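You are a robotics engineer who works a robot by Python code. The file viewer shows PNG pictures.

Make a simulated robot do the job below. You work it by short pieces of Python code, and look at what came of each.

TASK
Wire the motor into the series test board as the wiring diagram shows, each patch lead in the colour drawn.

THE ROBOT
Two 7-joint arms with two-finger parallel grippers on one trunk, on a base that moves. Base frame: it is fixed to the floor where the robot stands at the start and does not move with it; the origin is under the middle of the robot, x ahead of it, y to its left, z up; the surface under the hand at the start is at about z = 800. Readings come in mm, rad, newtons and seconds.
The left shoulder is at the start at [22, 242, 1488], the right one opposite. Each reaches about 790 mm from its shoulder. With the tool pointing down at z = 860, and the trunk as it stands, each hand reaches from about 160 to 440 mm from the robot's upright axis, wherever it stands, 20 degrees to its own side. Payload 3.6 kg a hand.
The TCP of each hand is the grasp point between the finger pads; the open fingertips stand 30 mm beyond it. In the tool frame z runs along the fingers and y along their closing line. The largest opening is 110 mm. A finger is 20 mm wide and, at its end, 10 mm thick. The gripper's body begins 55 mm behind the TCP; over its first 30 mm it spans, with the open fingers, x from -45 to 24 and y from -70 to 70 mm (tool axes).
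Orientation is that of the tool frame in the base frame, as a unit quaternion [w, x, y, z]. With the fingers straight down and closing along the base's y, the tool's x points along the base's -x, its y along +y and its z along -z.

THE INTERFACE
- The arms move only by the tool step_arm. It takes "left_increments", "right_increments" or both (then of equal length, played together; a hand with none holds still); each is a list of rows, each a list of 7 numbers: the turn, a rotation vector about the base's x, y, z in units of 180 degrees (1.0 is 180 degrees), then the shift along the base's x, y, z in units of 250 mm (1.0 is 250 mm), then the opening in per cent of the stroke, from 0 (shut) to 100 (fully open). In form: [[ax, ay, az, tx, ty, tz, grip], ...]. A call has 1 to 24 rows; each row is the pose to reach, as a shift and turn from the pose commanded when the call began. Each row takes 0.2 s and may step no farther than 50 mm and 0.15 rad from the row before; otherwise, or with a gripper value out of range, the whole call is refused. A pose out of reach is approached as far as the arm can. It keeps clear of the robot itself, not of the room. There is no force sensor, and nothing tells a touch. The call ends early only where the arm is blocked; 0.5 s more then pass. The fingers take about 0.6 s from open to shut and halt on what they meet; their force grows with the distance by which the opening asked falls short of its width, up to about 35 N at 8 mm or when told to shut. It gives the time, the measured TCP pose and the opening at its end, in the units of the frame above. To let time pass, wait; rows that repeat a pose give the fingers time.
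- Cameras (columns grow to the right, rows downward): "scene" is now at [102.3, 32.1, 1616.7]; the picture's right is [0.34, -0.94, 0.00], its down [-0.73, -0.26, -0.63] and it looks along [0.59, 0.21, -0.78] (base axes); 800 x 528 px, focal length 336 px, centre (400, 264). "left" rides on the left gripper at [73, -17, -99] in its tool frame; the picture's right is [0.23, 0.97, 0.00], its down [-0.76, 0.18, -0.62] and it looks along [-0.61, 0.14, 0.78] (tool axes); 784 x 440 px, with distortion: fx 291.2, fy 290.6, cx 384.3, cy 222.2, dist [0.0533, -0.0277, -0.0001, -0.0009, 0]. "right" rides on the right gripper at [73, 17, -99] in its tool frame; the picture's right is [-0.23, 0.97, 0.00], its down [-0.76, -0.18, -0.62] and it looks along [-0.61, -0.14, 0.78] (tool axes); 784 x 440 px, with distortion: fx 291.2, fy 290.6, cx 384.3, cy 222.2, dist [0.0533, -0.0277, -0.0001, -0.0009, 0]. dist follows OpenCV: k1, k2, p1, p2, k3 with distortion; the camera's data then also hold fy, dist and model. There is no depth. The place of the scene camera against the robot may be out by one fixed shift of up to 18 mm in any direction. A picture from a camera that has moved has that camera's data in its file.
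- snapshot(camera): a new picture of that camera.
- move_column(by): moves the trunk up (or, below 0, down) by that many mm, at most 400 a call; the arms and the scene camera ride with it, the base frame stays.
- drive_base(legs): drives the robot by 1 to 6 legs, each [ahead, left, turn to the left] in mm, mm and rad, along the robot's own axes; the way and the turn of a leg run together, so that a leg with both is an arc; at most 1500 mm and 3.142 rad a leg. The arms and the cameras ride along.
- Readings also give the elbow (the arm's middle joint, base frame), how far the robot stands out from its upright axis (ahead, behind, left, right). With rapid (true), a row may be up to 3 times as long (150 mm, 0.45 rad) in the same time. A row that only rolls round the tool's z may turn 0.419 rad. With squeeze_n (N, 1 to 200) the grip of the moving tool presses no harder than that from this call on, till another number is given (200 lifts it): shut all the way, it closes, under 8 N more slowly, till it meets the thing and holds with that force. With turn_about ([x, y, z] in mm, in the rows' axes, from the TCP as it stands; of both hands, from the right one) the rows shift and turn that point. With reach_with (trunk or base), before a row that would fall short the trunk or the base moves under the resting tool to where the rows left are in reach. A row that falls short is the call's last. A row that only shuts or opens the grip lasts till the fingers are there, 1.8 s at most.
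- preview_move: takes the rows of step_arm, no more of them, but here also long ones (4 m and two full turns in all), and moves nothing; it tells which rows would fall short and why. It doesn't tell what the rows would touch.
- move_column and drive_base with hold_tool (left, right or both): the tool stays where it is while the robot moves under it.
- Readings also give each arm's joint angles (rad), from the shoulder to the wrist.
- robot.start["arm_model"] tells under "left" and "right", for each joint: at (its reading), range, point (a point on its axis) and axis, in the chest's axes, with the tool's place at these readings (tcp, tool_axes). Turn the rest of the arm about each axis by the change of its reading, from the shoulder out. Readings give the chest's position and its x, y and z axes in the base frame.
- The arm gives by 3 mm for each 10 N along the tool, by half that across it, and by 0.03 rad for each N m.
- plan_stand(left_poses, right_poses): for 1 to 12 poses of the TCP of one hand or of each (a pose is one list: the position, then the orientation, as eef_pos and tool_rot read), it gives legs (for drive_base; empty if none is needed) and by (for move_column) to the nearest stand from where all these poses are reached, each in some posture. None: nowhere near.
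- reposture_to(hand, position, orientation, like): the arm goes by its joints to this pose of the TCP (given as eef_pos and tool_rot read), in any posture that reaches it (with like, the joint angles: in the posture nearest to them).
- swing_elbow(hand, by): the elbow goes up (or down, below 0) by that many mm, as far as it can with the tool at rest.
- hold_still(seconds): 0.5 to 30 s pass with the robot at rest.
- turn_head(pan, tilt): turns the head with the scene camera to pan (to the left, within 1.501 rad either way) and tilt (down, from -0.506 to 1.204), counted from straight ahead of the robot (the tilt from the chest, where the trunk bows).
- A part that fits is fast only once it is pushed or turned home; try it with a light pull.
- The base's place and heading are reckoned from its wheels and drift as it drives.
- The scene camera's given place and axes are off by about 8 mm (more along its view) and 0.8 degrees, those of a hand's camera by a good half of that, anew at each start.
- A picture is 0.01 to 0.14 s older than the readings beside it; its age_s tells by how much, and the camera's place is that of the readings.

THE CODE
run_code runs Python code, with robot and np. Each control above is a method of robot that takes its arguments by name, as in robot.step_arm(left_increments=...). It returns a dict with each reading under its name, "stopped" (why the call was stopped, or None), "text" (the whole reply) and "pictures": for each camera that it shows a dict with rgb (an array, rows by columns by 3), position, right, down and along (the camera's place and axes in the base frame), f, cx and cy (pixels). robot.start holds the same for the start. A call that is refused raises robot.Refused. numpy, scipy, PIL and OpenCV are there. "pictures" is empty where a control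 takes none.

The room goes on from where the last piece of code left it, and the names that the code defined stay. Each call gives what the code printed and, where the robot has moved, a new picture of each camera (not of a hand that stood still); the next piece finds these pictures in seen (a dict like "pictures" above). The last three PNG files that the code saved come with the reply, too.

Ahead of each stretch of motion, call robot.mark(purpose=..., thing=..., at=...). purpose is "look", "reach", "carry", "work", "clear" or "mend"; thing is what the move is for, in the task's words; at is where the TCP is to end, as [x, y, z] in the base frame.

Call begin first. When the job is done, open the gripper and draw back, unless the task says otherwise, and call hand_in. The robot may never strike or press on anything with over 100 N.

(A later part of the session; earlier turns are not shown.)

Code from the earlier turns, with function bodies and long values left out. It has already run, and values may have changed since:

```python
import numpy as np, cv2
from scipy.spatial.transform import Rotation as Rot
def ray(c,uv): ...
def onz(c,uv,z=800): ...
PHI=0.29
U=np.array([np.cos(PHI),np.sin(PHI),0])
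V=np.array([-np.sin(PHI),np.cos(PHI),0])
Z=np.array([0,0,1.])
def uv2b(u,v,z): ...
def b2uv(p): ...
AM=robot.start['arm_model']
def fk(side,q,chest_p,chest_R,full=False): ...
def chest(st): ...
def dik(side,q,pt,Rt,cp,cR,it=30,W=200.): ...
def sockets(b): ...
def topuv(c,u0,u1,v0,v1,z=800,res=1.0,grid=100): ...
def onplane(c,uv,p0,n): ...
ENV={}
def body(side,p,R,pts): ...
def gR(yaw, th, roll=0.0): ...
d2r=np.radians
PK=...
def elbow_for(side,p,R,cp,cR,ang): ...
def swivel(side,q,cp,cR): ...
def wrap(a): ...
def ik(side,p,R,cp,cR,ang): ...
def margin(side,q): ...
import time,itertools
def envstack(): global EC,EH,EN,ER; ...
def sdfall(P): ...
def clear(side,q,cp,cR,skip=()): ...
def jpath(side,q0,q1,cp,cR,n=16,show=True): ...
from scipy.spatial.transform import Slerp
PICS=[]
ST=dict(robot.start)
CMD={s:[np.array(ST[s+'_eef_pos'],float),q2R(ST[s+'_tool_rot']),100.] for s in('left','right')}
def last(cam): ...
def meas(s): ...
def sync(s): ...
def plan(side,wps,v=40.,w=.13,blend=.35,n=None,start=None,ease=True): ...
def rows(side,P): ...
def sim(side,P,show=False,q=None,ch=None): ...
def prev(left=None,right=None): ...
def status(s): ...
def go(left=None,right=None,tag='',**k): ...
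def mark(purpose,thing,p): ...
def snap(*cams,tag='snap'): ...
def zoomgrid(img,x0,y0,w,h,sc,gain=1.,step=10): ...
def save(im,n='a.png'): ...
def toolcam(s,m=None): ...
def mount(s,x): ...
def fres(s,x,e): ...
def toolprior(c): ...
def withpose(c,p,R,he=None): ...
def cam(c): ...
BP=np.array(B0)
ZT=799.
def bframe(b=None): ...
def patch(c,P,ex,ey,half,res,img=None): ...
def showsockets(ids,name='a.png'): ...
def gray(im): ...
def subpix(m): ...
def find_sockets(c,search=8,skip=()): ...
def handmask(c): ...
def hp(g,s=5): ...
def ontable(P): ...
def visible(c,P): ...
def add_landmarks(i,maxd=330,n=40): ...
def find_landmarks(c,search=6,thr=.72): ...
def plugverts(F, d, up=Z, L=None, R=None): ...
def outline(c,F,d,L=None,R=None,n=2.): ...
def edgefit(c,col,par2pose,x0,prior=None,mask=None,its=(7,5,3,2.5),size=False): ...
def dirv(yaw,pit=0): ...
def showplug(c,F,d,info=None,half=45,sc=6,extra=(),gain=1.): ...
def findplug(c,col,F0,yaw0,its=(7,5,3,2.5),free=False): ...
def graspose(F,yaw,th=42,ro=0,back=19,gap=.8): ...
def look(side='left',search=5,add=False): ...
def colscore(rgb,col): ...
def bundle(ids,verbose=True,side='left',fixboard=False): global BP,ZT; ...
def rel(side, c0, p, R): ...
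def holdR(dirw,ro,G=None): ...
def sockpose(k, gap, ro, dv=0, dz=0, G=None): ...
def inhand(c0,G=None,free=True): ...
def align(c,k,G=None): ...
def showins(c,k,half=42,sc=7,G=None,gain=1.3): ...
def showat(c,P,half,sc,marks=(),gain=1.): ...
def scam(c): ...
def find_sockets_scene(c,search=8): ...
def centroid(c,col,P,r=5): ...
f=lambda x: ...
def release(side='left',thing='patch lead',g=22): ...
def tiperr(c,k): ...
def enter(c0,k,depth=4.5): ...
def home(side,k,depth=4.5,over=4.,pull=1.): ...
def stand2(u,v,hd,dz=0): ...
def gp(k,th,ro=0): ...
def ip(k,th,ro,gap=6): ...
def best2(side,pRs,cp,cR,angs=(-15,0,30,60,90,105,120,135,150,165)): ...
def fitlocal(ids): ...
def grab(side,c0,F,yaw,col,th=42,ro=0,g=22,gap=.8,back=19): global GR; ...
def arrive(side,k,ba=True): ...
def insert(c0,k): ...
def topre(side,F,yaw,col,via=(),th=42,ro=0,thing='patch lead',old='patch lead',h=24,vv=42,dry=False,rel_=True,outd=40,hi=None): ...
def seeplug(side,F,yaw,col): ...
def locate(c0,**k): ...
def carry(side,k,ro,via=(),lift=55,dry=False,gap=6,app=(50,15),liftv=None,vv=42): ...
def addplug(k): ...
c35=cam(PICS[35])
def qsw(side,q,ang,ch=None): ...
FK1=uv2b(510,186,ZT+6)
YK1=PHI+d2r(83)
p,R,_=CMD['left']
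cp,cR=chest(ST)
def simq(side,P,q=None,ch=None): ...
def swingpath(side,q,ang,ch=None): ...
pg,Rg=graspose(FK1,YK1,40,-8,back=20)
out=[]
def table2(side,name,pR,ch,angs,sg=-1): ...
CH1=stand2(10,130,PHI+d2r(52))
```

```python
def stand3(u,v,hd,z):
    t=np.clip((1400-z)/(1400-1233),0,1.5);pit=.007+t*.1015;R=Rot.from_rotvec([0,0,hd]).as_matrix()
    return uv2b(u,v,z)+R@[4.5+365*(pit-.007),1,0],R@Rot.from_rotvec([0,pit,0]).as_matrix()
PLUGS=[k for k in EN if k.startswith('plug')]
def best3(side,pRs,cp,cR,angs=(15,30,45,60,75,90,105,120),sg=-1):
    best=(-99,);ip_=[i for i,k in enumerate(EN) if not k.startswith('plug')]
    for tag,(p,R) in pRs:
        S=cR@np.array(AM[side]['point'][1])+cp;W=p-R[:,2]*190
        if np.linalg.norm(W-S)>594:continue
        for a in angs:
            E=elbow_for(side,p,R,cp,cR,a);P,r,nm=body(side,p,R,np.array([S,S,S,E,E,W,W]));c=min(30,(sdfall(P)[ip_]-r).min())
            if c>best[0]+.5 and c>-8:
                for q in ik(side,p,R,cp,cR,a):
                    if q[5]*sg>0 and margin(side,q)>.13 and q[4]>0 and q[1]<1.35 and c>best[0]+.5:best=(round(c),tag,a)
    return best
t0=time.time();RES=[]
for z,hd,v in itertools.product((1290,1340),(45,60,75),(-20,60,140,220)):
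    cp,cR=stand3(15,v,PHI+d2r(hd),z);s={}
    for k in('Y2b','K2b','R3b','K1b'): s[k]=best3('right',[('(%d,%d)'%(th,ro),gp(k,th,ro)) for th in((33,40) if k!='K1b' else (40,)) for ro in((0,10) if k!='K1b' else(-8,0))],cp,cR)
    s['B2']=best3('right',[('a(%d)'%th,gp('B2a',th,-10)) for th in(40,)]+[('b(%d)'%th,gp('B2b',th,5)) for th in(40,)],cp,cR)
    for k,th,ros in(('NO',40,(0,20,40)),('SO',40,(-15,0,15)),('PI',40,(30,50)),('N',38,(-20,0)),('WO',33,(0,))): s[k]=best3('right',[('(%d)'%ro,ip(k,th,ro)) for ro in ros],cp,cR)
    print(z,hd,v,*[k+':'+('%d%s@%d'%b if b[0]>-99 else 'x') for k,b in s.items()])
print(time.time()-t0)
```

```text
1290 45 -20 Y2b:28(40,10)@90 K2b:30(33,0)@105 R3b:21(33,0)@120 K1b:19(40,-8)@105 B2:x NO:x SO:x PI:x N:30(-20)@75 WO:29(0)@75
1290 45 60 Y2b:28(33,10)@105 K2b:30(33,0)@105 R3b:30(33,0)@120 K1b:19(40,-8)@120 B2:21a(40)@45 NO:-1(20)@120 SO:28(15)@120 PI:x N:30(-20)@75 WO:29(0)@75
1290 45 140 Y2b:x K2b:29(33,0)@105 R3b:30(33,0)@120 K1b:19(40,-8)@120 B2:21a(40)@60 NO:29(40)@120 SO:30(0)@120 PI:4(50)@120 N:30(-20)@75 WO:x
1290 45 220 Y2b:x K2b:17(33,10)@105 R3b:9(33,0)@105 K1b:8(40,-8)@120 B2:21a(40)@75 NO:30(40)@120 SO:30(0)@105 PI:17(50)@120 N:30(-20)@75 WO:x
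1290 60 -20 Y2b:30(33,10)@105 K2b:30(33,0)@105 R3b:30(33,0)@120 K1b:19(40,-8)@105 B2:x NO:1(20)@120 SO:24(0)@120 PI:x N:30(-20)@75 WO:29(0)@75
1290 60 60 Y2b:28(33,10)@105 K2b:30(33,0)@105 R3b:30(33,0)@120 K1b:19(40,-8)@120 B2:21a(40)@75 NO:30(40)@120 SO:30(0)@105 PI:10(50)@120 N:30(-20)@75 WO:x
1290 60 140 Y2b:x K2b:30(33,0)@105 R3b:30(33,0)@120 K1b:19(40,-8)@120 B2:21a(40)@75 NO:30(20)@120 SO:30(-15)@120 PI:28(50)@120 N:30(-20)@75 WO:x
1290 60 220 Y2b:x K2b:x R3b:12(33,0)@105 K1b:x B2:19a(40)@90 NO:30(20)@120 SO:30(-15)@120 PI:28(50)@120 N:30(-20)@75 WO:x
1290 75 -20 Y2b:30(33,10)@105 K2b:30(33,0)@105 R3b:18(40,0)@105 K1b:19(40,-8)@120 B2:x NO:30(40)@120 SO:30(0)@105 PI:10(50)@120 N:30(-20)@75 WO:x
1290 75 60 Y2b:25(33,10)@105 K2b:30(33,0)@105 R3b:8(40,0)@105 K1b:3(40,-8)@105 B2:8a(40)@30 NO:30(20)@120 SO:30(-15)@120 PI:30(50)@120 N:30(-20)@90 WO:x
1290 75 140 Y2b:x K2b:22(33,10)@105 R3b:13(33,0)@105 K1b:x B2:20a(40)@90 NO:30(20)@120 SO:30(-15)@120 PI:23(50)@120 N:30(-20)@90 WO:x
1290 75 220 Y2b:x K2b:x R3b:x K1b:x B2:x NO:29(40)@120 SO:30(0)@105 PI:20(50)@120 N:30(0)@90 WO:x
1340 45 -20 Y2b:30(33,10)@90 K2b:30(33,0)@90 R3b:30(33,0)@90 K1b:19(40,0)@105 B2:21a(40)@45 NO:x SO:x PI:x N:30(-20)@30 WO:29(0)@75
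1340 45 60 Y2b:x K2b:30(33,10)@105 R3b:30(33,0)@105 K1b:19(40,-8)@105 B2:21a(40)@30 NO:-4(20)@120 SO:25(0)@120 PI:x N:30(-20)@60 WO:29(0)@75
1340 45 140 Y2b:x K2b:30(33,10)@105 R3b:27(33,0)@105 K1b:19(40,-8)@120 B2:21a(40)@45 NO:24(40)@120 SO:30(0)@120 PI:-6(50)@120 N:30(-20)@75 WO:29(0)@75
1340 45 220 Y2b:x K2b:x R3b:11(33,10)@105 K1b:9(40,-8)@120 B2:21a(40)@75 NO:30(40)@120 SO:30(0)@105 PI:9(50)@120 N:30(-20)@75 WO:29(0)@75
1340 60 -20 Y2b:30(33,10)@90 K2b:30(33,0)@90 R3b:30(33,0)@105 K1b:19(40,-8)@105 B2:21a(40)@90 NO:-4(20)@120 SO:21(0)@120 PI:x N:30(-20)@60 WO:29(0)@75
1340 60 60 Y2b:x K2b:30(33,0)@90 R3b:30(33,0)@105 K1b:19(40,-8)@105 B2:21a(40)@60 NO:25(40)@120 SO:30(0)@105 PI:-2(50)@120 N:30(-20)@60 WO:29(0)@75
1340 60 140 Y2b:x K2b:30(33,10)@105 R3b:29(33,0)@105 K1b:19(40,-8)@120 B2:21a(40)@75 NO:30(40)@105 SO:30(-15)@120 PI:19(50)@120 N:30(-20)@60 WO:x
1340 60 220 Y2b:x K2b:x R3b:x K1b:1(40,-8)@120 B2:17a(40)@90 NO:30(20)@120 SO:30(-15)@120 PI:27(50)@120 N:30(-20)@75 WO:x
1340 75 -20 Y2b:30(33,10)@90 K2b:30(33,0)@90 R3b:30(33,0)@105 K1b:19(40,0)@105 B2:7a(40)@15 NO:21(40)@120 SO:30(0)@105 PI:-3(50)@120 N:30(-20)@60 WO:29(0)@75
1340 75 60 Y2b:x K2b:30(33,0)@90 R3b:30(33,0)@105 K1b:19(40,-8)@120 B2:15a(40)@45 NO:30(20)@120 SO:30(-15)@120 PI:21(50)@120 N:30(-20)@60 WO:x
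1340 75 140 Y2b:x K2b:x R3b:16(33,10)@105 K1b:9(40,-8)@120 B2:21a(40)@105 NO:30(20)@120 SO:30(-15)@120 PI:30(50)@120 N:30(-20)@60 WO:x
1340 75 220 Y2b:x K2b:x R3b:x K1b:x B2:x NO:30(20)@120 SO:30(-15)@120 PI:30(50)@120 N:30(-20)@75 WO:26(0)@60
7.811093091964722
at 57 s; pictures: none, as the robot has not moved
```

```python
def best4(side,pRs,cp,cR,angs=(30,45,60,75,90,105,120,130,140,150)):
    best=(-99,);ip_=[i for i,k in enumerate(EN) if not k.startswith('plug')]
    for tag,(p,R) in pRs:
        S=cR@np.array(AM[side]['point'][1])+cp;W=p-R[:,2]*190
        if np.linalg.norm(W-S)>594:continue
        for a in angs:
            E=elbow_for(side,p,R,cp,cR,a);P,r,nm=body(side,p,R,np.array([S,S,S,E,E,W,W]));c=min(30,(sdfall(P)[ip_]-r).min())
            if c>best[0]+.5 and c>-8:
                for q in ik(side,p,R,cp,cR,a):
                    if q[5]>0 and margin(side,q)>.13 and q[4]<0.5 and q[1]<1.4 and c>best[0]+.5:best=(round(c),tag,a)
    return best
for z,hd,v in itertools.product((1270,1330),(30,45,60),(0,70,140,210,280)):
    cp,cR=stand3(15,v,PHI+d2r(hd),z);s={}
    for k in('Y2b','K2b','R3b','K1b'): s[k]=best4('right',[('(%d,%d)'%(th,ro),gp(k,th,ro)) for th in((33,40) if k!='K1b' else (40,)) for ro in((0,10) if k!='K1b' else(-8,0))],cp,cR)
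    s['B2']=best4('right',[('a(%d)'%th,gp('B2a',th,-10)) for th in(40,)]+[('b(%d)'%th,gp('B2b',th,5)) for th in(40,)],cp,cR)
    for k,th,ros in(('NO',40,(-15,0,15,30)),('SO',40,(-30,-15,0,15)),('BI',40,(-30,0)),('PI',40,(30,50)),('LO',38,(-20,0)),('WO',33,(0,))): s[k]=best4('right',[('(%d)'%ro,ip(k,th,ro)) for ro in ros],cp,cR)
    print(z,hd,v,*[k+':'+('%d%s@%d'%b if b[0]>-99 else 'x') for k,b in s.items()])
```

```text
1270 30 0 Y2b:30(33,10)@90 K2b:30(33,0)@120 R3b:30(33,0)@130 K1b:19(40,-8)@105 B2:21a(40)@45 NO:x SO:x BI:x PI:x LO:30(0)@105 WO:29(0)@120
1270 30 70 Y2b:30(33,10)@120 K2b:30(33,0)@120 R3b:30(33,0)@120 K1b:19(40,-8)@120 B2:21a(40)@30 NO:x SO:6(0)@120 BI:x PI:x LO:30(0)@105 WO:29(0)@120
1270 30 140 Y2b:x K2b:30(33,0)@130 R3b:30(33,0)@130 K1b:19(40,-8)@120 B2:21a(40)@45 NO:12(30)@130 SO:30(0)@130 BI:x PI:x LO:30(0)@120 WO:x
1270 30 210 Y2b:x K2b:30(33,10)@130 R3b:30(33,0)@140 K1b:19(40,-8)@130 B2:21a(40)@45 NO:x SO:30(0)@130 BI:x PI:x LO:30(0)@120 WO:x
1270 30 280 Y2b:x K2b:x R3b:16(33,10)@140 K1b:7(40,-8)@130 B2:21a(40)@75 NO:x SO:x BI:25(0)@120 PI:x LO:x WO:x
1270 45 0 Y2b:30(33,10)@120 K2b:30(33,0)@105 R3b:30(33,0)@130 K1b:19(40,-8)@105 B2:21a(40)@60 NO:x SO:11(0)@130 BI:x PI:x LO:30(0)@120 WO:29(0)@120
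1270 45 70 Y2b:30(33,10)@120 K2b:30(33,0)@105 R3b:30(33,0)@120 K1b:19(40,-8)@105 B2:21a(40)@45 NO:17(30)@130 SO:30(0)@130 BI:30(-30)@130 PI:-7(50)@130 LO:30(0)@120 WO:x
1270 45 140 Y2b:30(33,10)@130 K2b:30(33,0)@120 R3b:30(33,0)@120 K1b:19(40,-8)@120 B2:21a(40)@60 NO:x SO:30(0)@130 BI:25(0)@105 PI:x LO:30(0)@120 WO:x
1270 45 210 Y2b:x K2b:30(33,10)@120 R3b:30(33,0)@130 K1b:10(40,-8)@120 B2:21a(40)@75 NO:x SO:x BI:25(0)@120 PI:x LO:x WO:x
1270 45 280 Y2b:x K2b:x R3b:3(33,10)@120 K1b:5(40,-8)@130 B2:20a(40)@90 NO:x SO:x BI:25(0)@130 PI:x LO:x WO:x
1270 60 0 Y2b:30(33,10)@105 K2b:30(33,0)@105 R3b:30(33,0)@105 K1b:19(40,-8)@105 B2:21a(40)@90 NO:21(30)@130 SO:30(0)@120 BI:26(-30)@130 PI:-1(50)@130 LO:30(0)@120 WO:x
1270 60 70 Y2b:30(33,10)@120 K2b:30(33,0)@105 R3b:30(40,0)@120 K1b:19(40,-8)@105 B2:21a(40)@75 NO:x SO:30(0)@130 BI:25(0)@105 PI:22(50)@130 LO:30(0)@120 WO:x
1270 60 140 Y2b:x K2b:30(33,0)@120 R3b:30(40,0)@130 K1b:19(40,-8)@120 B2:21a(40)@75 NO:x SO:x BI:25(0)@120 PI:x LO:x WO:x
1270 60 210 Y2b:x K2b:30(33,10)@120 R3b:30(33,0)@130 K1b:x B2:20a(40)@90 NO:x SO:x BI:25(0)@120 PI:x LO:x WO:x
1270 60 280 Y2b:x K2b:x R3b:x K1b:x B2:x NO:x SO:x BI:x PI:x LO:x WO:x
1330 30 0 Y2b:x K2b:x R3b:30(33,0)@105 K1b:19(40,-8)@120 B2:21a(40)@30 NO:x SO:x BI:x PI:x LO:30(0)@105 WO:29(0)@120
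1330 30 70 Y2b:x K2b:x R3b:30(33,0)@120 K1b:19(40,-8)@120 B2:21a(40)@30 NO:x SO:-6(-15)@120 BI:x PI:x LO:30(0)@120 WO:x
1330 30 140 Y2b:x K2b:x R3b:30(33,0)@120 K1b:19(40,-8)@120 B2:21a(40)@30 NO:1(30)@120 SO:28(0)@120 BI:x PI:x LO:30(0)@120 WO:x
1330 30 210 Y2b:x K2b:x R3b:30(33,10)@150 K1b:19(40,-8)@130 B2:21a(40)@45 NO:x SO:30(15)@120 BI:x PI:x LO:30(0)@130 WO:x
1330 30 280 Y2b:x K2b:x R3b:x K1b:18(40,-8)@140 B2:21a(40)@75 NO:x SO:x BI:25(0)@120 PI:x LO:x WO:x
1330 45 0 Y2b:30(33,10)@90 K2b:30(33,0)@90 R3b:30(33,0)@105 K1b:19(40,-8)@105 B2:21a(40)@45 NO:x SO:-5(-15)@130 BI:x PI:x LO:30(0)@120 WO:x
1330 45 70 Y2b:x K2b:30(33,0)@90 R3b:30(33,0)@105 K1b:19(40,-8)@105 B2:21a(40)@45 NO:12(30)@130 SO:30(0)@130 BI:x PI:x LO:30(0)@120 WO:x
1330 45 140 Y2b:x K2b:30(33,10)@105 R3b:30(33,0)@120 K1b:19(40,-8)@120 B2:21a(40)@45 NO:x SO:30(0)@130 BI:30(-30)@130 PI:x LO:x WO:x
1330 45 210 Y2b:x K2b:x R3b:30(33,10)@140 K1b:19(40,-8)@130 B2:21a(40)@60 NO:x SO:x BI:25(0)@120 PI:x LO:x WO:x
1330 45 280 Y2b:x K2b:x R3b:x K1b:19(40,-8)@140 B2:19a(40)@120 NO:x SO:x BI:25(0)@130 PI:x LO:x WO:x
1330 60 0 Y2b:30(33,10)@105 K2b:30(33,0)@90 R3b:30(33,0)@105 K1b:19(40,-8)@105 B2:21a(40)@90 NO:13(30)@130 SO:30(0)@130 BI:x PI:x LO:30(0)@120 WO:x
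1330 60 70 Y2b:x K2b:30(33,0)@90 R3b:30(33,0)@105 K1b:19(40,-8)@105 B2:21a(40)@60 NO:30(30)@130 SO:30(0)@130 BI:30(-30)@130 PI:11(50)@130 LO:x WO:x
1330 60 140 Y2b:x K2b:30(33,10)@105 R3b:30(33,0)@120 K1b:19(40,-8)@120 B2:21a(40)@75 NO:30(30)@130 SO:30(15)@130 BI:25(0)@120 PI:x LO:x WO:x
1330 60 210 Y2b:x K2b:x R3b:12(33,10)@105 K1b:19(40,-8)@130 B2:21a(40)@105 NO:x SO:x BI:25(0)@120 PI:x LO:x WO:x
1330 60 280 Y2b:x K2b:x R3b:x K1b:x B2:x NO:x SO:x BI:x PI:x LO:x WO:x
at 57 s; pictures: none, as the robot has not moved
```

```python
cp,cR=chest(ST);p,R,_=CMD['left']
def clear2(side,q,ch=None,skip=None):
    cp,cR=ch or chest(ST);p,R,pts,ax=fk(side,q,cp,cR,True);P,r,nm=body(side,p,R,pts);D=sdfall(P)-r;nm=np.array(nm);out=[]
    for part in('hand','wrist','fore','upper'):
        Dp=D[:,nm==part].min(1);i=Dp.argmin();out.append('%s %s %d'%(part,EN[i],Dp[i]))
    return '; '.join(out)
for th,ro in((40,-8),(38,-8),(38,-4)):
    pg,Rg=graspose(FK1,YK1,th,ro,back=20)
    for sw in(110,120,130):
        for q in ik('left',pg,Rg,cp,cR,sw):
            if q[5]>0:print(th,ro,sw,q,clear2('left',q))
pg,Rg=graspose(FK1,YK1,39,-8,back=20)
qg=[q for q in ik('left',pg,Rg,cp,cR,124) if q[5]>0][0]
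Pup=plan('left',[(pg+Z*45+V*22,Rg),(pg+Z*150+V*60+U*5,Rg)],start=[pg,Rg,24]);qu=sim('left',Pup,True,q=qg)
Pa=plan('left',[(p-R[:,2]*50,R,22)]);qa=sim('left',Pa)
jpath('left',qa,qu,cp,cR,n=11)
```

```text
40 -8 110 [ 1.43  0.46 -2.05  1.38 -2.53  2.03  2.07] hand plugPO 11; wrist board 19; fore card 3; upper card 38
40 -8 120 [ 1.53  0.41 -2.23  1.38 -2.32  1.87  2.18] hand plugPO 11; wrist board 19; fore card 13; upper card 51
40 -8 130 [ 1.61  0.34 -2.4   1.38 -2.12  1.71  2.26] hand plugPO 11; wrist board 19; fore card 19; upper card 65
38 -8 110 [ 1.44  0.49 -2.05  1.4  -2.5   1.99  2.09] hand plugPO 11; wrist board 17; fore card 6; upper card 45
38 -8 120 [ 1.54  0.43 -2.23  1.4  -2.29  1.83  2.19] hand plugPO 11; wrist board 17; fore card 16; upper card 57
38 -8 130 [ 1.62  0.36 -2.4   1.4  -2.09  1.67  2.27] hand plugPO 11; wrist board 17; fore switch 21; upper card 70
38 -4 110 [ 1.44  0.5  -2.06  1.46 -2.54  1.96  2.18] hand plugPO 14; wrist board 29; fore card 2; upper card 49
38 -4 120 [ 1.55  0.44 -2.24  1.46 -2.34  1.8   2.29] hand plugPO 14; wrist board 29; fore card 12; upper card 61
38 -4 130 [ 1.64  0.37 -2.41  1.46 -2.14  1.64  2.38] hand plugPO 14; wrist board 29; fore card 16; upper card 74
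0 [510. 163. 847.] [ 1.61  0.43 -2.31  1.45 -2.23  1.8   2.22] 124 (13.8, 'plugPO', 'hand')
1 [510. 176. 876.] [ 1.7   0.49 -2.32  1.55 -2.23  1.83  2.2 ] 125 (8.6, 'switch', 'wrist')
2 [511. 188. 906.] [ 1.79  0.54 -2.34  1.63 -2.22  1.86  2.18] 125 (2.7, 'switch', 'wrist')
3 [513. 199. 937.] [ 1.88  0.58 -2.36  1.7  -2.21  1.9   2.14] 125 (2.9, 'switch', 'wrist')
4 [514. 210. 967.] [ 1.97  0.62 -2.38  1.75 -2.2   1.94  2.09] 126 (7.7, 'switch', 'hand')
5 [515. 215. 981.] [ 2.01  0.64 -2.39  1.77 -2.2   1.95  2.07] 126 (-0.2, 'fuse', 'hand')
sim left 6 rows; worst (-0.2, 'fuse', 'hand', 5) margin 0.17 err 0.0 q [ 2.01  0.64 -2.39  1.77 -2.2   1.95  2.07] swivel 126
sim left 2 rows; worst (22.1, 'meter', 'hand', 0) margin 0.33 err 0.0 q [-0.17  0.57  0.84  1.69 -2.52  1.46 -0.65] swivel 37
0.00 [520. 482. 911.] [ 0.67 -0.18 -0.72] (38.9, 'meter', 'hand')
0.10 [577. 340. 916.] [ 0.58 -0.44 -0.68] (-20.0, 'button', 'hand')
0.20 [598. 207. 940.] [ 0.43 -0.62 -0.66] (-62.3, 'board', 'hand')
0.30 [587.  97. 966.] [ 0.24 -0.7  -0.67] (-68.4, 'board', 'hand')
0.40 [555.  18. 982.] [ 0.07 -0.67 -0.74] (-57.8, 'board', 'hand')
0.50 [519. -25. 982.] [-0.05 -0.54 -0.84] (-35.7, 'board', 'hand')
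0.60 [491. -32. 970.] [-0.1  -0.35 -0.93] (-8.4, 'board', 'hand')
0.70 [479.  -5. 954.] [-0.09 -0.1  -0.99] (11.3, 'board', 'hand')
0.80 [485.  49. 945.] [-0.05  0.17 -0.98] (7.1, 'switch', 'hand')
0.90 [500. 125. 953.] [-0.01  0.42 -0.91] (18.8, 'switch', 'hand')
1.00 [515. 215. 981.] [-0.03  0.64 -0.77] (-0.2, 'fuse', 'hand')
at 57 s; pictures: none, as the robot has not moved
```

```python
def graspose(F,yaw,th=42,ro=0,back=19,gap=.8):
    R=gR(yaw,d2r(th),d2r(ro));d=dirv(yaw);R0=gR(yaw,d2r(th));dz=6-gap
    dz-=max(0,abs(np.sin(d2r(ro)))*11-.5)
    g=np.array([-10*np.sign(th),0,30.])+R0.T@(Z*dz)
    return F-d*back-R@g,R
p,R,_=CMD['left']
for th,ro in((-25,8),(-30,6),(-20,8)):
    pg,Rg=graspose(FK1,YK1,th,ro,back=8)
    for sw in(20,40,60):
        for q in ik('left',pg,Rg,cp,cR,sw):
            if q[5]>0:print(th,ro,sw,q,clear2('left',q))
pg,Rg=graspose(FK1,YK1,-26,7,back=8)
Rm=Slerp([0,1],Rot.from_matrix([R,Rg]))(.5).as_matrix()
P=plan('left',[(p-R[:,2]*45,R,22),(uv2b(475,340,915),Rm,24),(pg+Z*65+V*35-U*12,Rg),(pg+Z*24,Rg)],v=[25,42,42,25],w=.14,start=[p,R,22]);q1=sim('left',P,True);prev(P)
```

```text
-25 8 20 [ 0.21  0.32  0.2   1.73 -3.13  2.13  0.94] hand board 33; wrist fuse 22; fore card 44; upper card 95
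-25 8 40 [ 0.18  0.58 -0.03  1.73 -2.74  1.82  1.28] hand board 33; wrist fuse 22; fore card 60; upper table 128
-25 8 60 [ 0.24  0.83 -0.31  1.73 -2.42  1.5   1.55] hand board 33; wrist fuse 22; fore fuse 59; upper table 176
-30 6 20 [ 0.23  0.33  0.23  1.66 -3.05  2.15  0.9 ] hand board 29; wrist fuse 24; fore card 57; upper card 94
-30 6 40 [ 0.2   0.58 -0.01  1.66 -2.64  1.83  1.22] hand board 29; wrist fuse 24; fore fuse 61; upper table 130
-30 6 60 [ 0.24  0.83 -0.28  1.66 -2.3   1.5   1.46] hand board 29; wrist fuse 24; fore fuse 60; upper table 175
-20 8 20 [0.21 0.32 0.15 1.77 3.05 2.15 0.97] hand board 34; wrist fuse 19; fore card 31; upper card 92
-20 8 40 [ 0.2   0.58 -0.08  1.77 -2.85  1.86  1.33] hand board 34; wrist fuse 19; fore card 45; upper table 128
-20 8 60 [ 0.27  0.83 -0.36  1.77 -2.53  1.55  1.62] hand board 34; wrist fuse 19; fore card 50; upper table 177
0 [544. 475. 884.] [-0.08  0.56  0.76  1.58 -2.54  1.39 -0.67] 35 (14.5, 'meter', 'hand')
1 [529. 478. 901.] [-0.14  0.56  0.81  1.66 -2.53  1.43 -0.65] 36 (30.2, 'meter', 'hand')
2 [518. 465. 908.] [-0.17  0.56  0.81  1.75 -2.6   1.51 -0.52] 37 (37.2, 'meter', 'hand')
3 [509. 441. 909.] [-0.17  0.55  0.77  1.84 -2.69  1.6  -0.34] 37 (40.4, 'meter', 'hand')
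4 [501. 417. 911.] [-0.17  0.54  0.73  1.91 -2.78  1.7  -0.18] 38 (46.3, 'button', 'hand')
5 [493. 393. 912.] [-0.17  0.55  0.68  1.97 -2.84  1.8  -0.02] 38 (44.4, 'button', 'hand')
6 [486. 370. 913.] [-0.19  0.6   0.61  2.02 -2.84  1.84  0.19] 42 (47.0, 'button', 'hand')
7 [482. 347. 913.] [-0.18  0.64  0.54  2.04 -2.84  1.89  0.37] 44 (51.2, 'button', 'hand')
8 [480. 325. 912.] [-0.15  0.67  0.46  2.05 -2.84  1.95  0.53] 45 (54.7, 'button', 'hand')
9 [481. 304. 910.] [-0.09  0.69  0.39  2.03 -2.84  2.    0.66] 45 (59.1, 'button', 'hand')
10 [484. 283. 907.] [-0.02  0.68  0.32  2.   -2.84  2.05  0.78] 44 (62.7, 'board', 'hand')
11 [487. 262. 904.] [ 0.04  0.67  0.26  1.96 -2.84  2.09  0.89] 42 (55.5, 'board', 'hand')
12 [490. 242. 901.] [ 0.1   0.64  0.21  1.92 -2.84  2.13  1.  ] 40 (44.6, 'fuse', 'hand')
13 [494. 222. 896.] [ 0.15  0.6   0.18  1.88 -2.84  2.15  1.09] 37 (39.9, 'fuse', 'hand')
14 [499. 205. 883.] [ 0.18  0.57  0.13  1.84 -2.84  2.1   1.14] 36 (28.1, 'fuse', 'wrist')
15 [504. 190. 865.] [ 0.2   0.54  0.07  1.79 -2.84  2.03  1.17] 35 (16.2, 'fuse', 'wrist')
16 [506. 183. 857.] [ 0.21  0.53  0.05  1.77 -2.84  2.    1.19] 35 (12.4, 'fuse', 'wrist')
sim left 17 rows; worst (12.4, 'fuse', 'wrist', 16) margin 0.02 err 0.4 q [ 0.21  0.53  0.05  1.77 -2.84  2.    1.19] swivel 35
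preview: every row is in reach
at 57 s; pictures: scene
```

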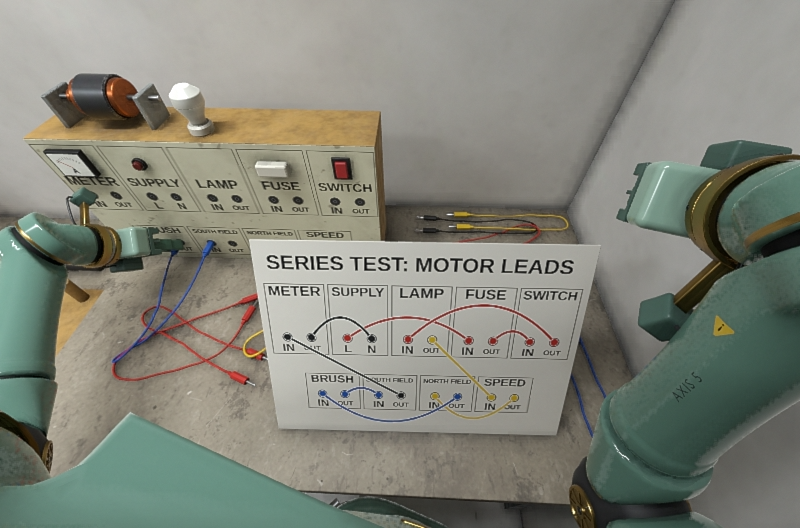

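```python
def Rzx(zuv,yawdeg):
    z=uv2b(*zuv);z/=np.linalg.norm(z);x=dirv(PHI+d2r(yawdeg));x=x-z*(x@z);x/=np.linalg.norm(x);return np.array([x,np.cross(z,x),z]).T
pg,Rg=graspose(FK1,YK1,-28,10,back=8)
P=plan('left',[(p-R[:,2]*45,R,22),(uv2b(485,340,915),Rzx((.3,-.58,-.75),30),24),(pg+Z*60+V*35-U*18,Rg),(pg+Z*20,Rg)],v=[25,42,42,25],w=.14,start=[p,R,22]);q1=sim('left',P);print(clear2('left',q1));prev(P)
mark('clear','blue patch lead',p-R[:,2]*45);go([(p,R,22)],tag='open')
mark('reach','black patch lead',pg);go(P,tag='pre')
c0,F,yaw=seeplug('left',FK1,YK1,'k')
```

```text
sim left 18 rows; worst (14.6, 'meter', 'hand', 0) margin 0.02 err 0.1 q [ 0.17  0.48  0.12  1.78 -2.84  1.97  1.12] swivel 31
hand board 35; wrist fuse 25; fore card 59; upper table 114
preview: every row is in reach
left t 57.7 uv [553.5 473.3 875.9] err [-0.1  0.5  1. ] [1. 4. 0.] w 24.7 q [-0.04  0.56  0.73  1.53 -2.55  1.36 -0.67] sw 34 (7.6, 'meter', 'hand') chest [  39.8    0.6 1232.7]
left t 61.9 uv [505.3 183.6 851.6] err [ 0.4 -0.2 -1.2] [ 1.  0. -3.] w 26.9 q [ 0.17  0.69 -0.07  1.77 -2.56  1.7   1.36] sw 47 (24.5, 'fuse', 'wrist') chest [  39.8    0.5 1233.1]
pic 39 ['PI'] 2 shift [ 0.29 -0.28 -0.61] [-0.04  0.01  0.08] rms 0.68
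plug [509.41 186.78 805.79] yaw 80.8 (18, 70, 0.7)
free fit: dz 0.5 pitch 0.4
at 62 s; pictures: scene, left, a.png
```

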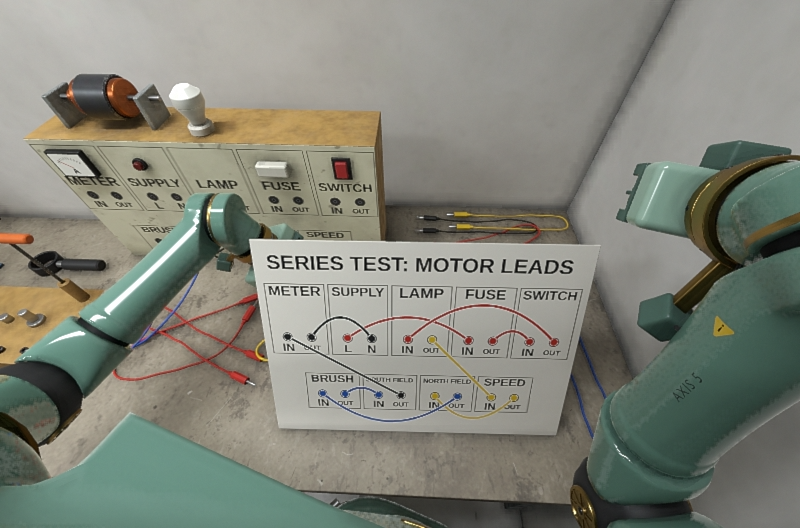

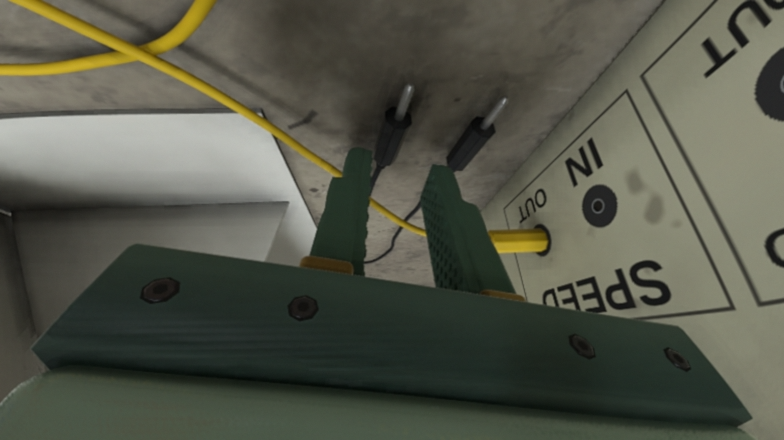

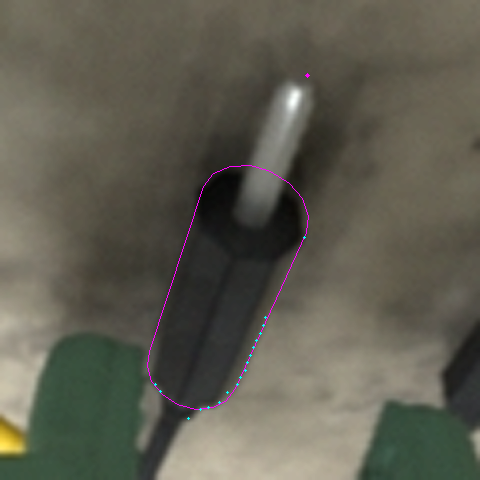

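```python
_cs=colscore
def colscore(rgb,col):
    if col!='k':return _cs(rgb,col)
    f=rgb.astype(np.float32);r,g,b=f[...,0],f[...,1],f[...,2]
    return -np.log(np.clip(r+1.5*(r-b),0,None)+45)*1.15
c=cam(c0);F,yaw,info=findplug(c,'k',F,yaw);print(b2uv(F),np.degrees(yaw-PHI),info['n'],info['N'],info['rms']);save(showplug(c,F,dirv(yaw),info,half=60,sc=4,gain=1.6),'b.png')
pg,Rg=graspose(F,yaw,-28,7,back=8,gap=1.);pc,Rc=rel('left',c0,pg,Rg)
P=plan('left',[(pc,Rc,18)],v=11);sim('left',P);go(P+[(pc,Rc,0)],tag='grab')
c1=look();c=locate(c1);Ft=c['tR'].T@(F-c['tp']);dt=c['tR'].T@dirv(yaw);print(Ft,dt);Ft[1]=0;dt[1]=0
GR=dict(F=Ft,d=dt/np.linalg.norm(dt),pic=c1['id'],col='k',side='left');save(showplug(c,c['tp']+c['tR']@Ft,c['tR']@GR['d'],half=50,sc=4,gain=1.6))
```

```text
[508.89 186.16 805.79] 81.1472040581697 47 70 1.28
sim left 3 rows; worst (23.0, 'fuse', 'wrist', 2) margin 0.31 err 0.0 q [ 0.2   0.68 -0.11  1.69 -2.54  1.71  1.32] swivel 48
left t 63.4 uv [505.1 184.4 834.1] err [ 1.2 -0.3 -0.7] [ 0.  2. -1.] w 11.0 q [ 0.2   0.69 -0.12  1.69 -2.53  1.71  1.31] sw 48 (22.6, 'fuse', 'wrist') chest [  39.8    0.5 1233.1]
pic 40 ['PI'] 1 shift [-0.98 -0.01 -0.6 ] [-0.17  0.53  0.26] rms 0.63
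[15.29  0.67 23.25] [ 0.88  0.   -0.47]
at 63 s; pictures: scene, left, b.png, a.png
```

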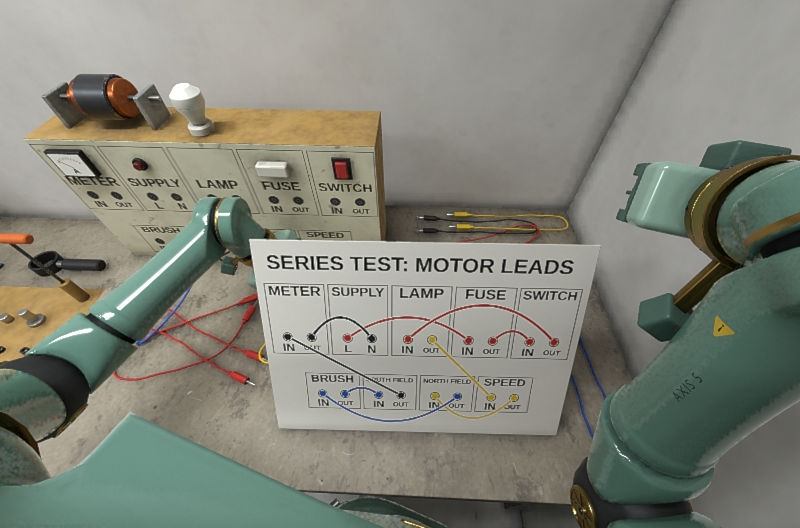

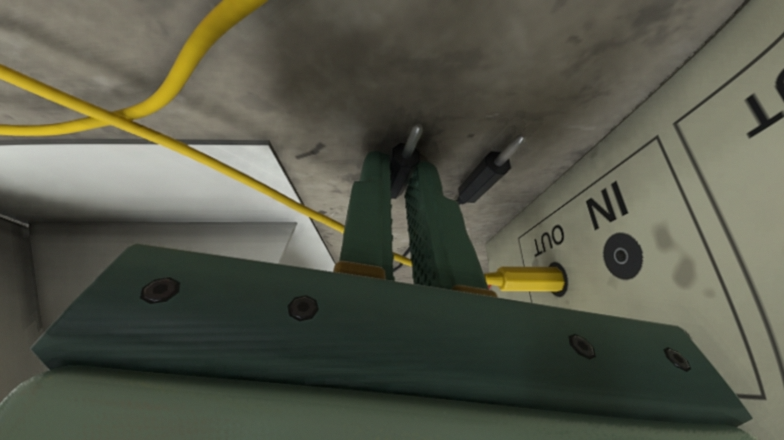

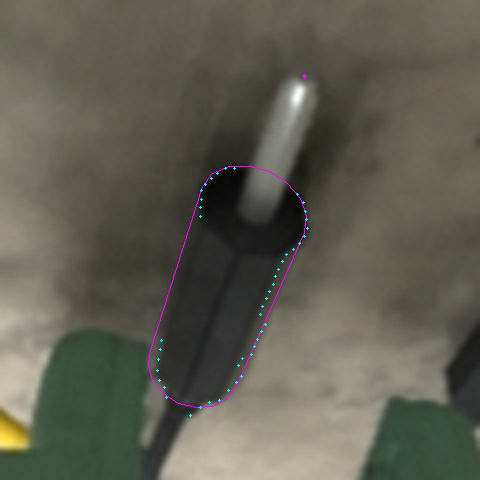

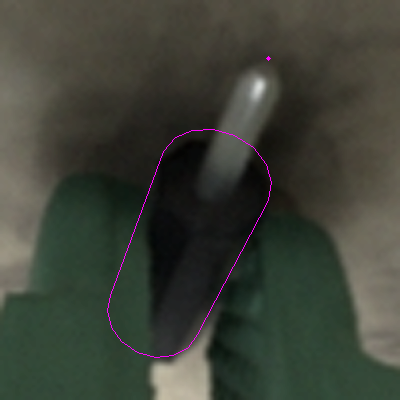

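```python
p,R,_=CMD['left']
W=[(p+Z*45+V*40-U*18,R),(uv2b(470,310,950),Rzx((.25,-.58,-.77),45)),(uv2b(465,320,1150),Rzx((.62,-.48,-.62),-5)),(uv2b(480,330,1425),Rzx((.84,-.42,-.3),-26))]
P=plan('left',W,v=[25,35,36,36],w=.14);sim('left',P);prev(P)
mark('carry','black patch lead out from behind the card',W[-1][0]);go(P,tag='lift')
s0,l0=snap('scene','left')
```

```text
sim left 23 rows; worst (26.1, 'fuse', 'wrist', 0) margin 0.21 err 0.0 q [-0.19  1.48  1.41  2.01 -1.98  1.66 -0.2 ] swivel 37
preview: every row is in reach
left t 68.4 uv [ 481.5  330.4 1425.1] err [1.3 0.8 0.1] [0. 2. 2.] w 11.0 q [-0.17  1.49  1.39  2.   -1.98  1.66 -0.19] sw 37 (261.6, 'card', 'upper') chest [  39.3    0.4 1233.7]
at 69 s; pictures: scene, left
```

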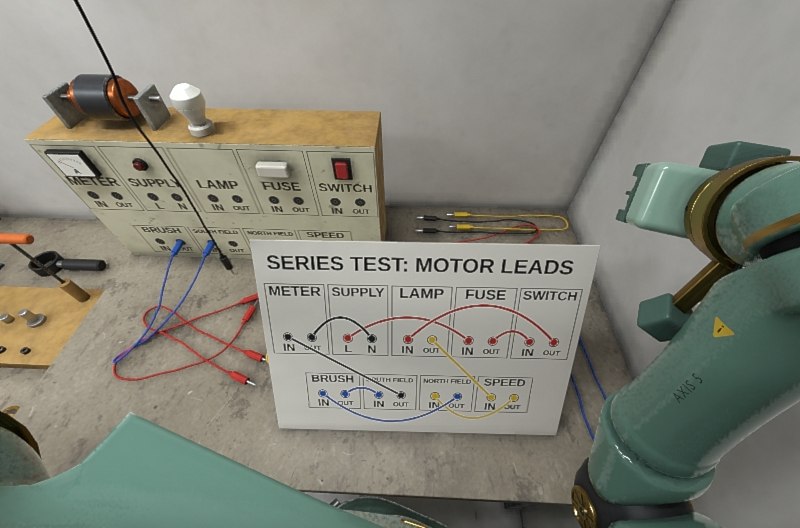

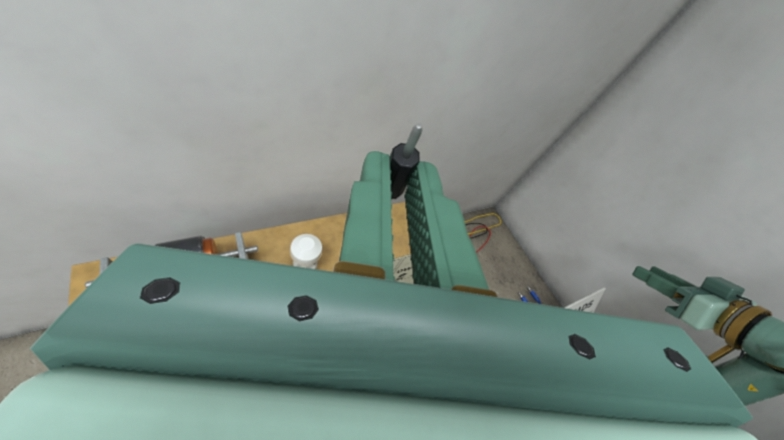

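```python
s0=snap('scene');sc_=scam(s0);p,R=meas('left');rear=p+R@(GR['F']-GR['d']*40);print('rear',b2uv(rear),b2uv(R@GR['d']))
def onvert(c,uv,P):
    d=ray(c,uv);o=np.array(c['position']);t=(P[:2]-o[:2])@d[:2]/(d[:2]@d[:2]);return o+d*t
print([b2uv(onvert(sc_,a,rear)) for a in((231,271),(222,255),(75,0))])
save(np.hstack([zoomgrid(last('scene')['rgb'],200,235,60,50,8),zoomgrid(seen['scene']['rgb'],200,235,60,50,8)]))
```

```text
rear [ 511.63  314.7  1393.21] [-0.15  0.11  0.98]
[array([504.64, 322.4 , 866.19]), array([505.74, 321.24, 910.97]), array([ 512.58,  313.6 , 1273.17])]
at 70 s; pictures: a.png
```

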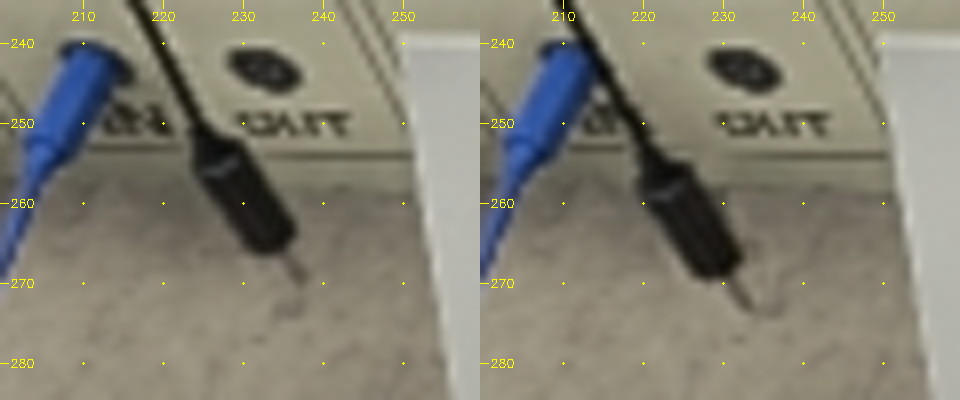

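```python
def byrear(uvz,R): return uv2b(*uvz)-R@(GR['F']-GR['d']*40),R
def placepose(F,yaw,ro=0,gap=.6):
    R=holdR(dirv(yaw),ro);return np.r_[F[:2],ZT+6+gap]-R@GR['F'],R
p,R,_=CMD['left'];Rt=Rzx((.88,-.2,-.36),-15)
P1=plan('left',[byrear((520,553,1393),Rt)],n=7,ease=False)
FP=uv2b(272,425,0);YP=PHI-d2r(50);pp,Rp=placepose(FP,YP)
W=[byrear((512,553,1335),Rt),byrear((370,550,1235),Rzx((.75,-.2,-.6),-20)),byrear((290,520,1060),Rzx((.3,-.15,-.94),-35)),(pp+Z*45,Rp),(pp,Rp)]
P2=plan('left',W,v=[22,28,36,36,15],w=.13,start=P1[-1]);sim('left',P1+P2);prev(P1+P2)
mark('carry','black patch lead to the free strip of the table',pp);go(P1+P2,tag='lay')
s0,l0=snap('scene','left');save(topuv(scam(s0),150,640,130,680,z=ZT+5,res=.7,grid=50),'b.png')
```

```text
sim left 32 rows; worst (47.7, 'table', 'hand', 31) margin 0.02 err 7.1 q [-0.93  1.25  0.27  2.15 -2.83  1.86 -0.63] swivel 109
preview: every row is in reach
left t 77.5 uv [269.2 426.3 833.5] err [-1.  -0.9 -0.6] [ 3. -0.  1.] w 11.0 q [-0.94  1.23  0.3   2.16 -2.85  1.88 -0.65] sw 108 (47.2, 'table', 'hand') chest [  40.     0.6 1231.3]
at 78 s; pictures: scene, left, b.png
```

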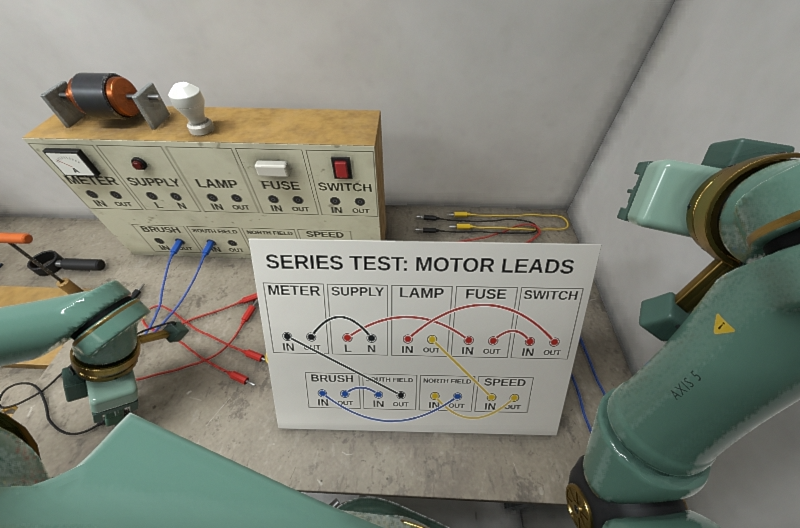

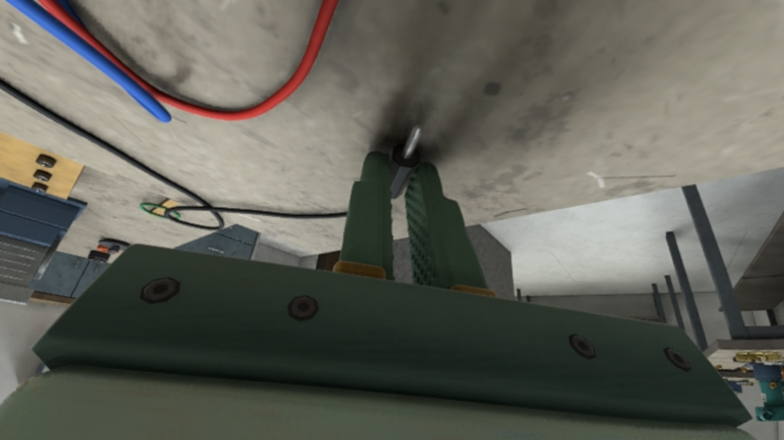

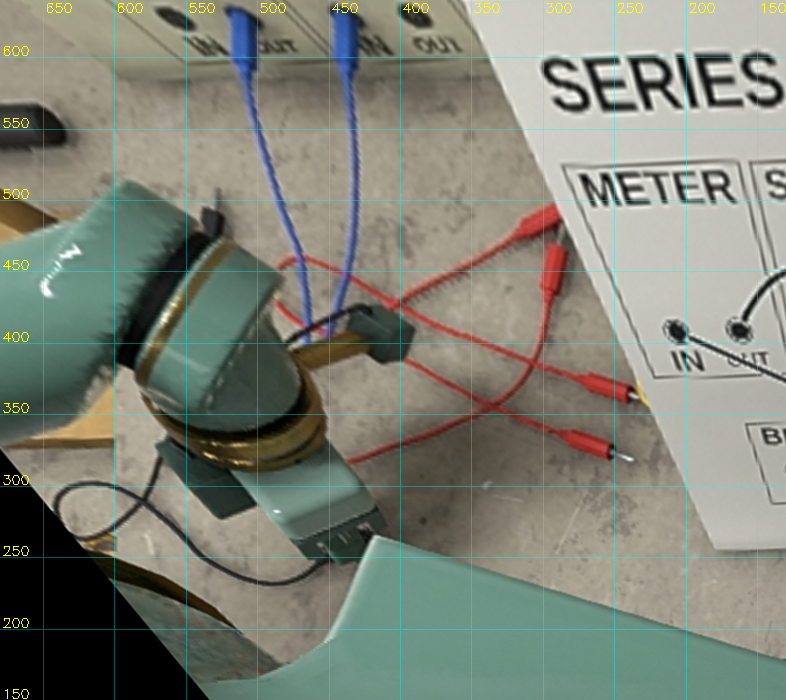

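```python
p,R,_=CMD['left'];F=np.r_[FP[:2],ZT+6];pg,Rg=graspose(F,YP,42)
Rm=gR(YP,d2r(5));P=plan('left',[(F+Z*26-dirv(YP)*15-Rm@[0,0,30],Rm,24),(pg+Z*18,Rg,24)],v=30,w=.14,start=[p,R,22]);sim('left',P);prev(P)
mark('reach','black plug, to grip it socket-ready',pg);go([(p,R,22)]+P,tag='regrip')
c0,F,yaw=seeplug('left',F,YP,'k')
```

```text
sim left 10 rows; worst (51.6, 'table', 'hand', 0) margin 0.02 err 0.2 q [-0.99  0.37  0.92  1.83 -1.76  1.39 -1.96] swivel 86
preview: every row is in reach
left t 80.2 uv [252.1 449.1 846.9] err [ 0.5 -0.  -0.7] [-1.  1. -4.] w 25.9 q [-0.9   0.32  0.97  1.82 -1.88  1.51 -1.99] sw 78 (59.5, 'table', 'hand') chest [  39.5   -1.3 1232.9]
pic 46 [] 4 shift [ 0.   -0.05  0.08] [-0.05  0.05  0.17] rms 0.19
plug [265.69 423.08 805.79] yaw -78.2 (20, 73, 1.8)
free fit: dz 0.5 pitch -22.4
at 80 s; pictures: scene, left, a.png
```

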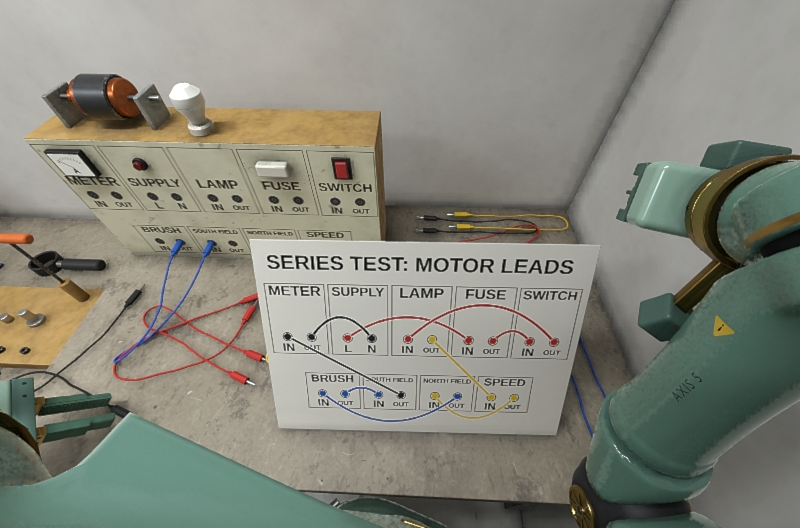

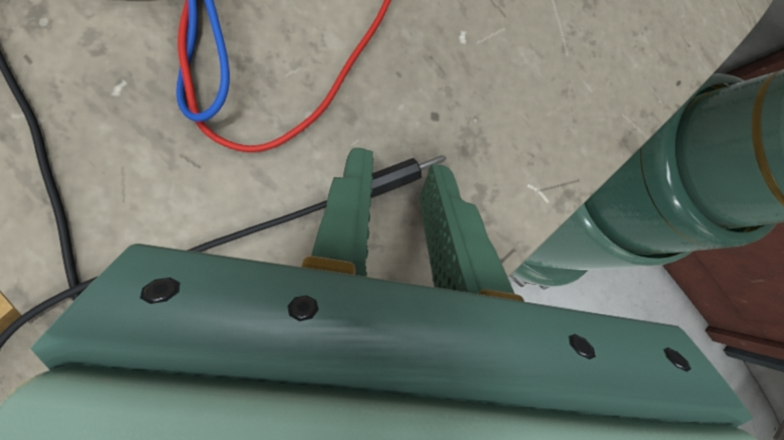

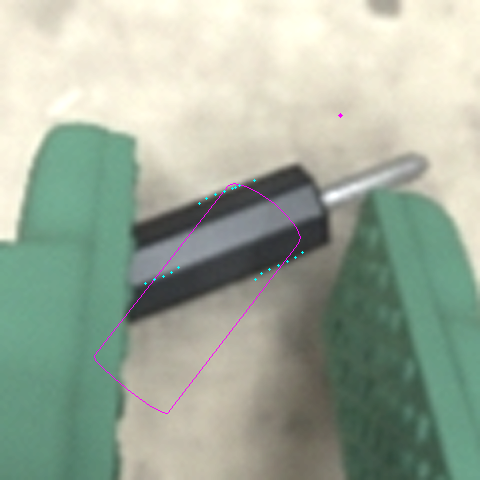

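```python
def clickplug(c,col,front,tip):
    A,Tp=onz(c,front,ZT+6),onz(c,tip,ZT+6);yw=np.arctan2(*(Tp-A)[1::-1]);F,yw,info=findplug(c,col,A,yw,its=(5,3,2.5))
    print('plug',b2uv(F),'yaw %.1f'%np.degrees(wrap(yw-PHI)),info and (info['n'],info['N'],info['rms']));return F,yw,info
c=cam(c0);F,yaw,info=clickplug(c,'k',(417,168.5),(444,158));save(showplug(c,F,dirv(yaw),info,half=50,sc=4,gain=1.3),'b.png')
pg,Rg=graspose(F,yaw,42);P=plan('left',[(pg+Z*18,Rg,24)],v=30,w=.14);sim('left',P);prev(P)
mark('mend','black plug, which turned on the table',pg);go(P,tag='pre')
c0,F,yaw=seeplug('left',F,yaw,'k')
```

```text
plug [262.51 417.29 805.79] yaw -108.2 (55, 74, 0.29)
sim left 9 rows; worst (59.5, 'table', 'hand', 0) margin 0.20 err 0.0 q [-0.96  0.93  0.66  1.56 -1.82  1.82 -2.79] swivel 99
preview: every row is in reach
left t 82.5 uv [272.8 447.4 847.1] err [ 0.4  0.1 -0.5] [-2.  1.  7.] w 25.9 q [-0.96  0.92  0.67  1.57 -1.83  1.82 -2.78] sw 99 (60.4, 'table', 'hand') chest [  40.2    0.1 1232.5]
pic 47 [] 0 shift [0. 0. 0.] [0. 0. 0.] rms 0.00
plug [261.69 417.53 805.79] yaw -107.5 (70, 75, 0.33)
free fit: dz -3.6 pitch -2.9
at 82 s; pictures: scene, left, b.png, a.png
```

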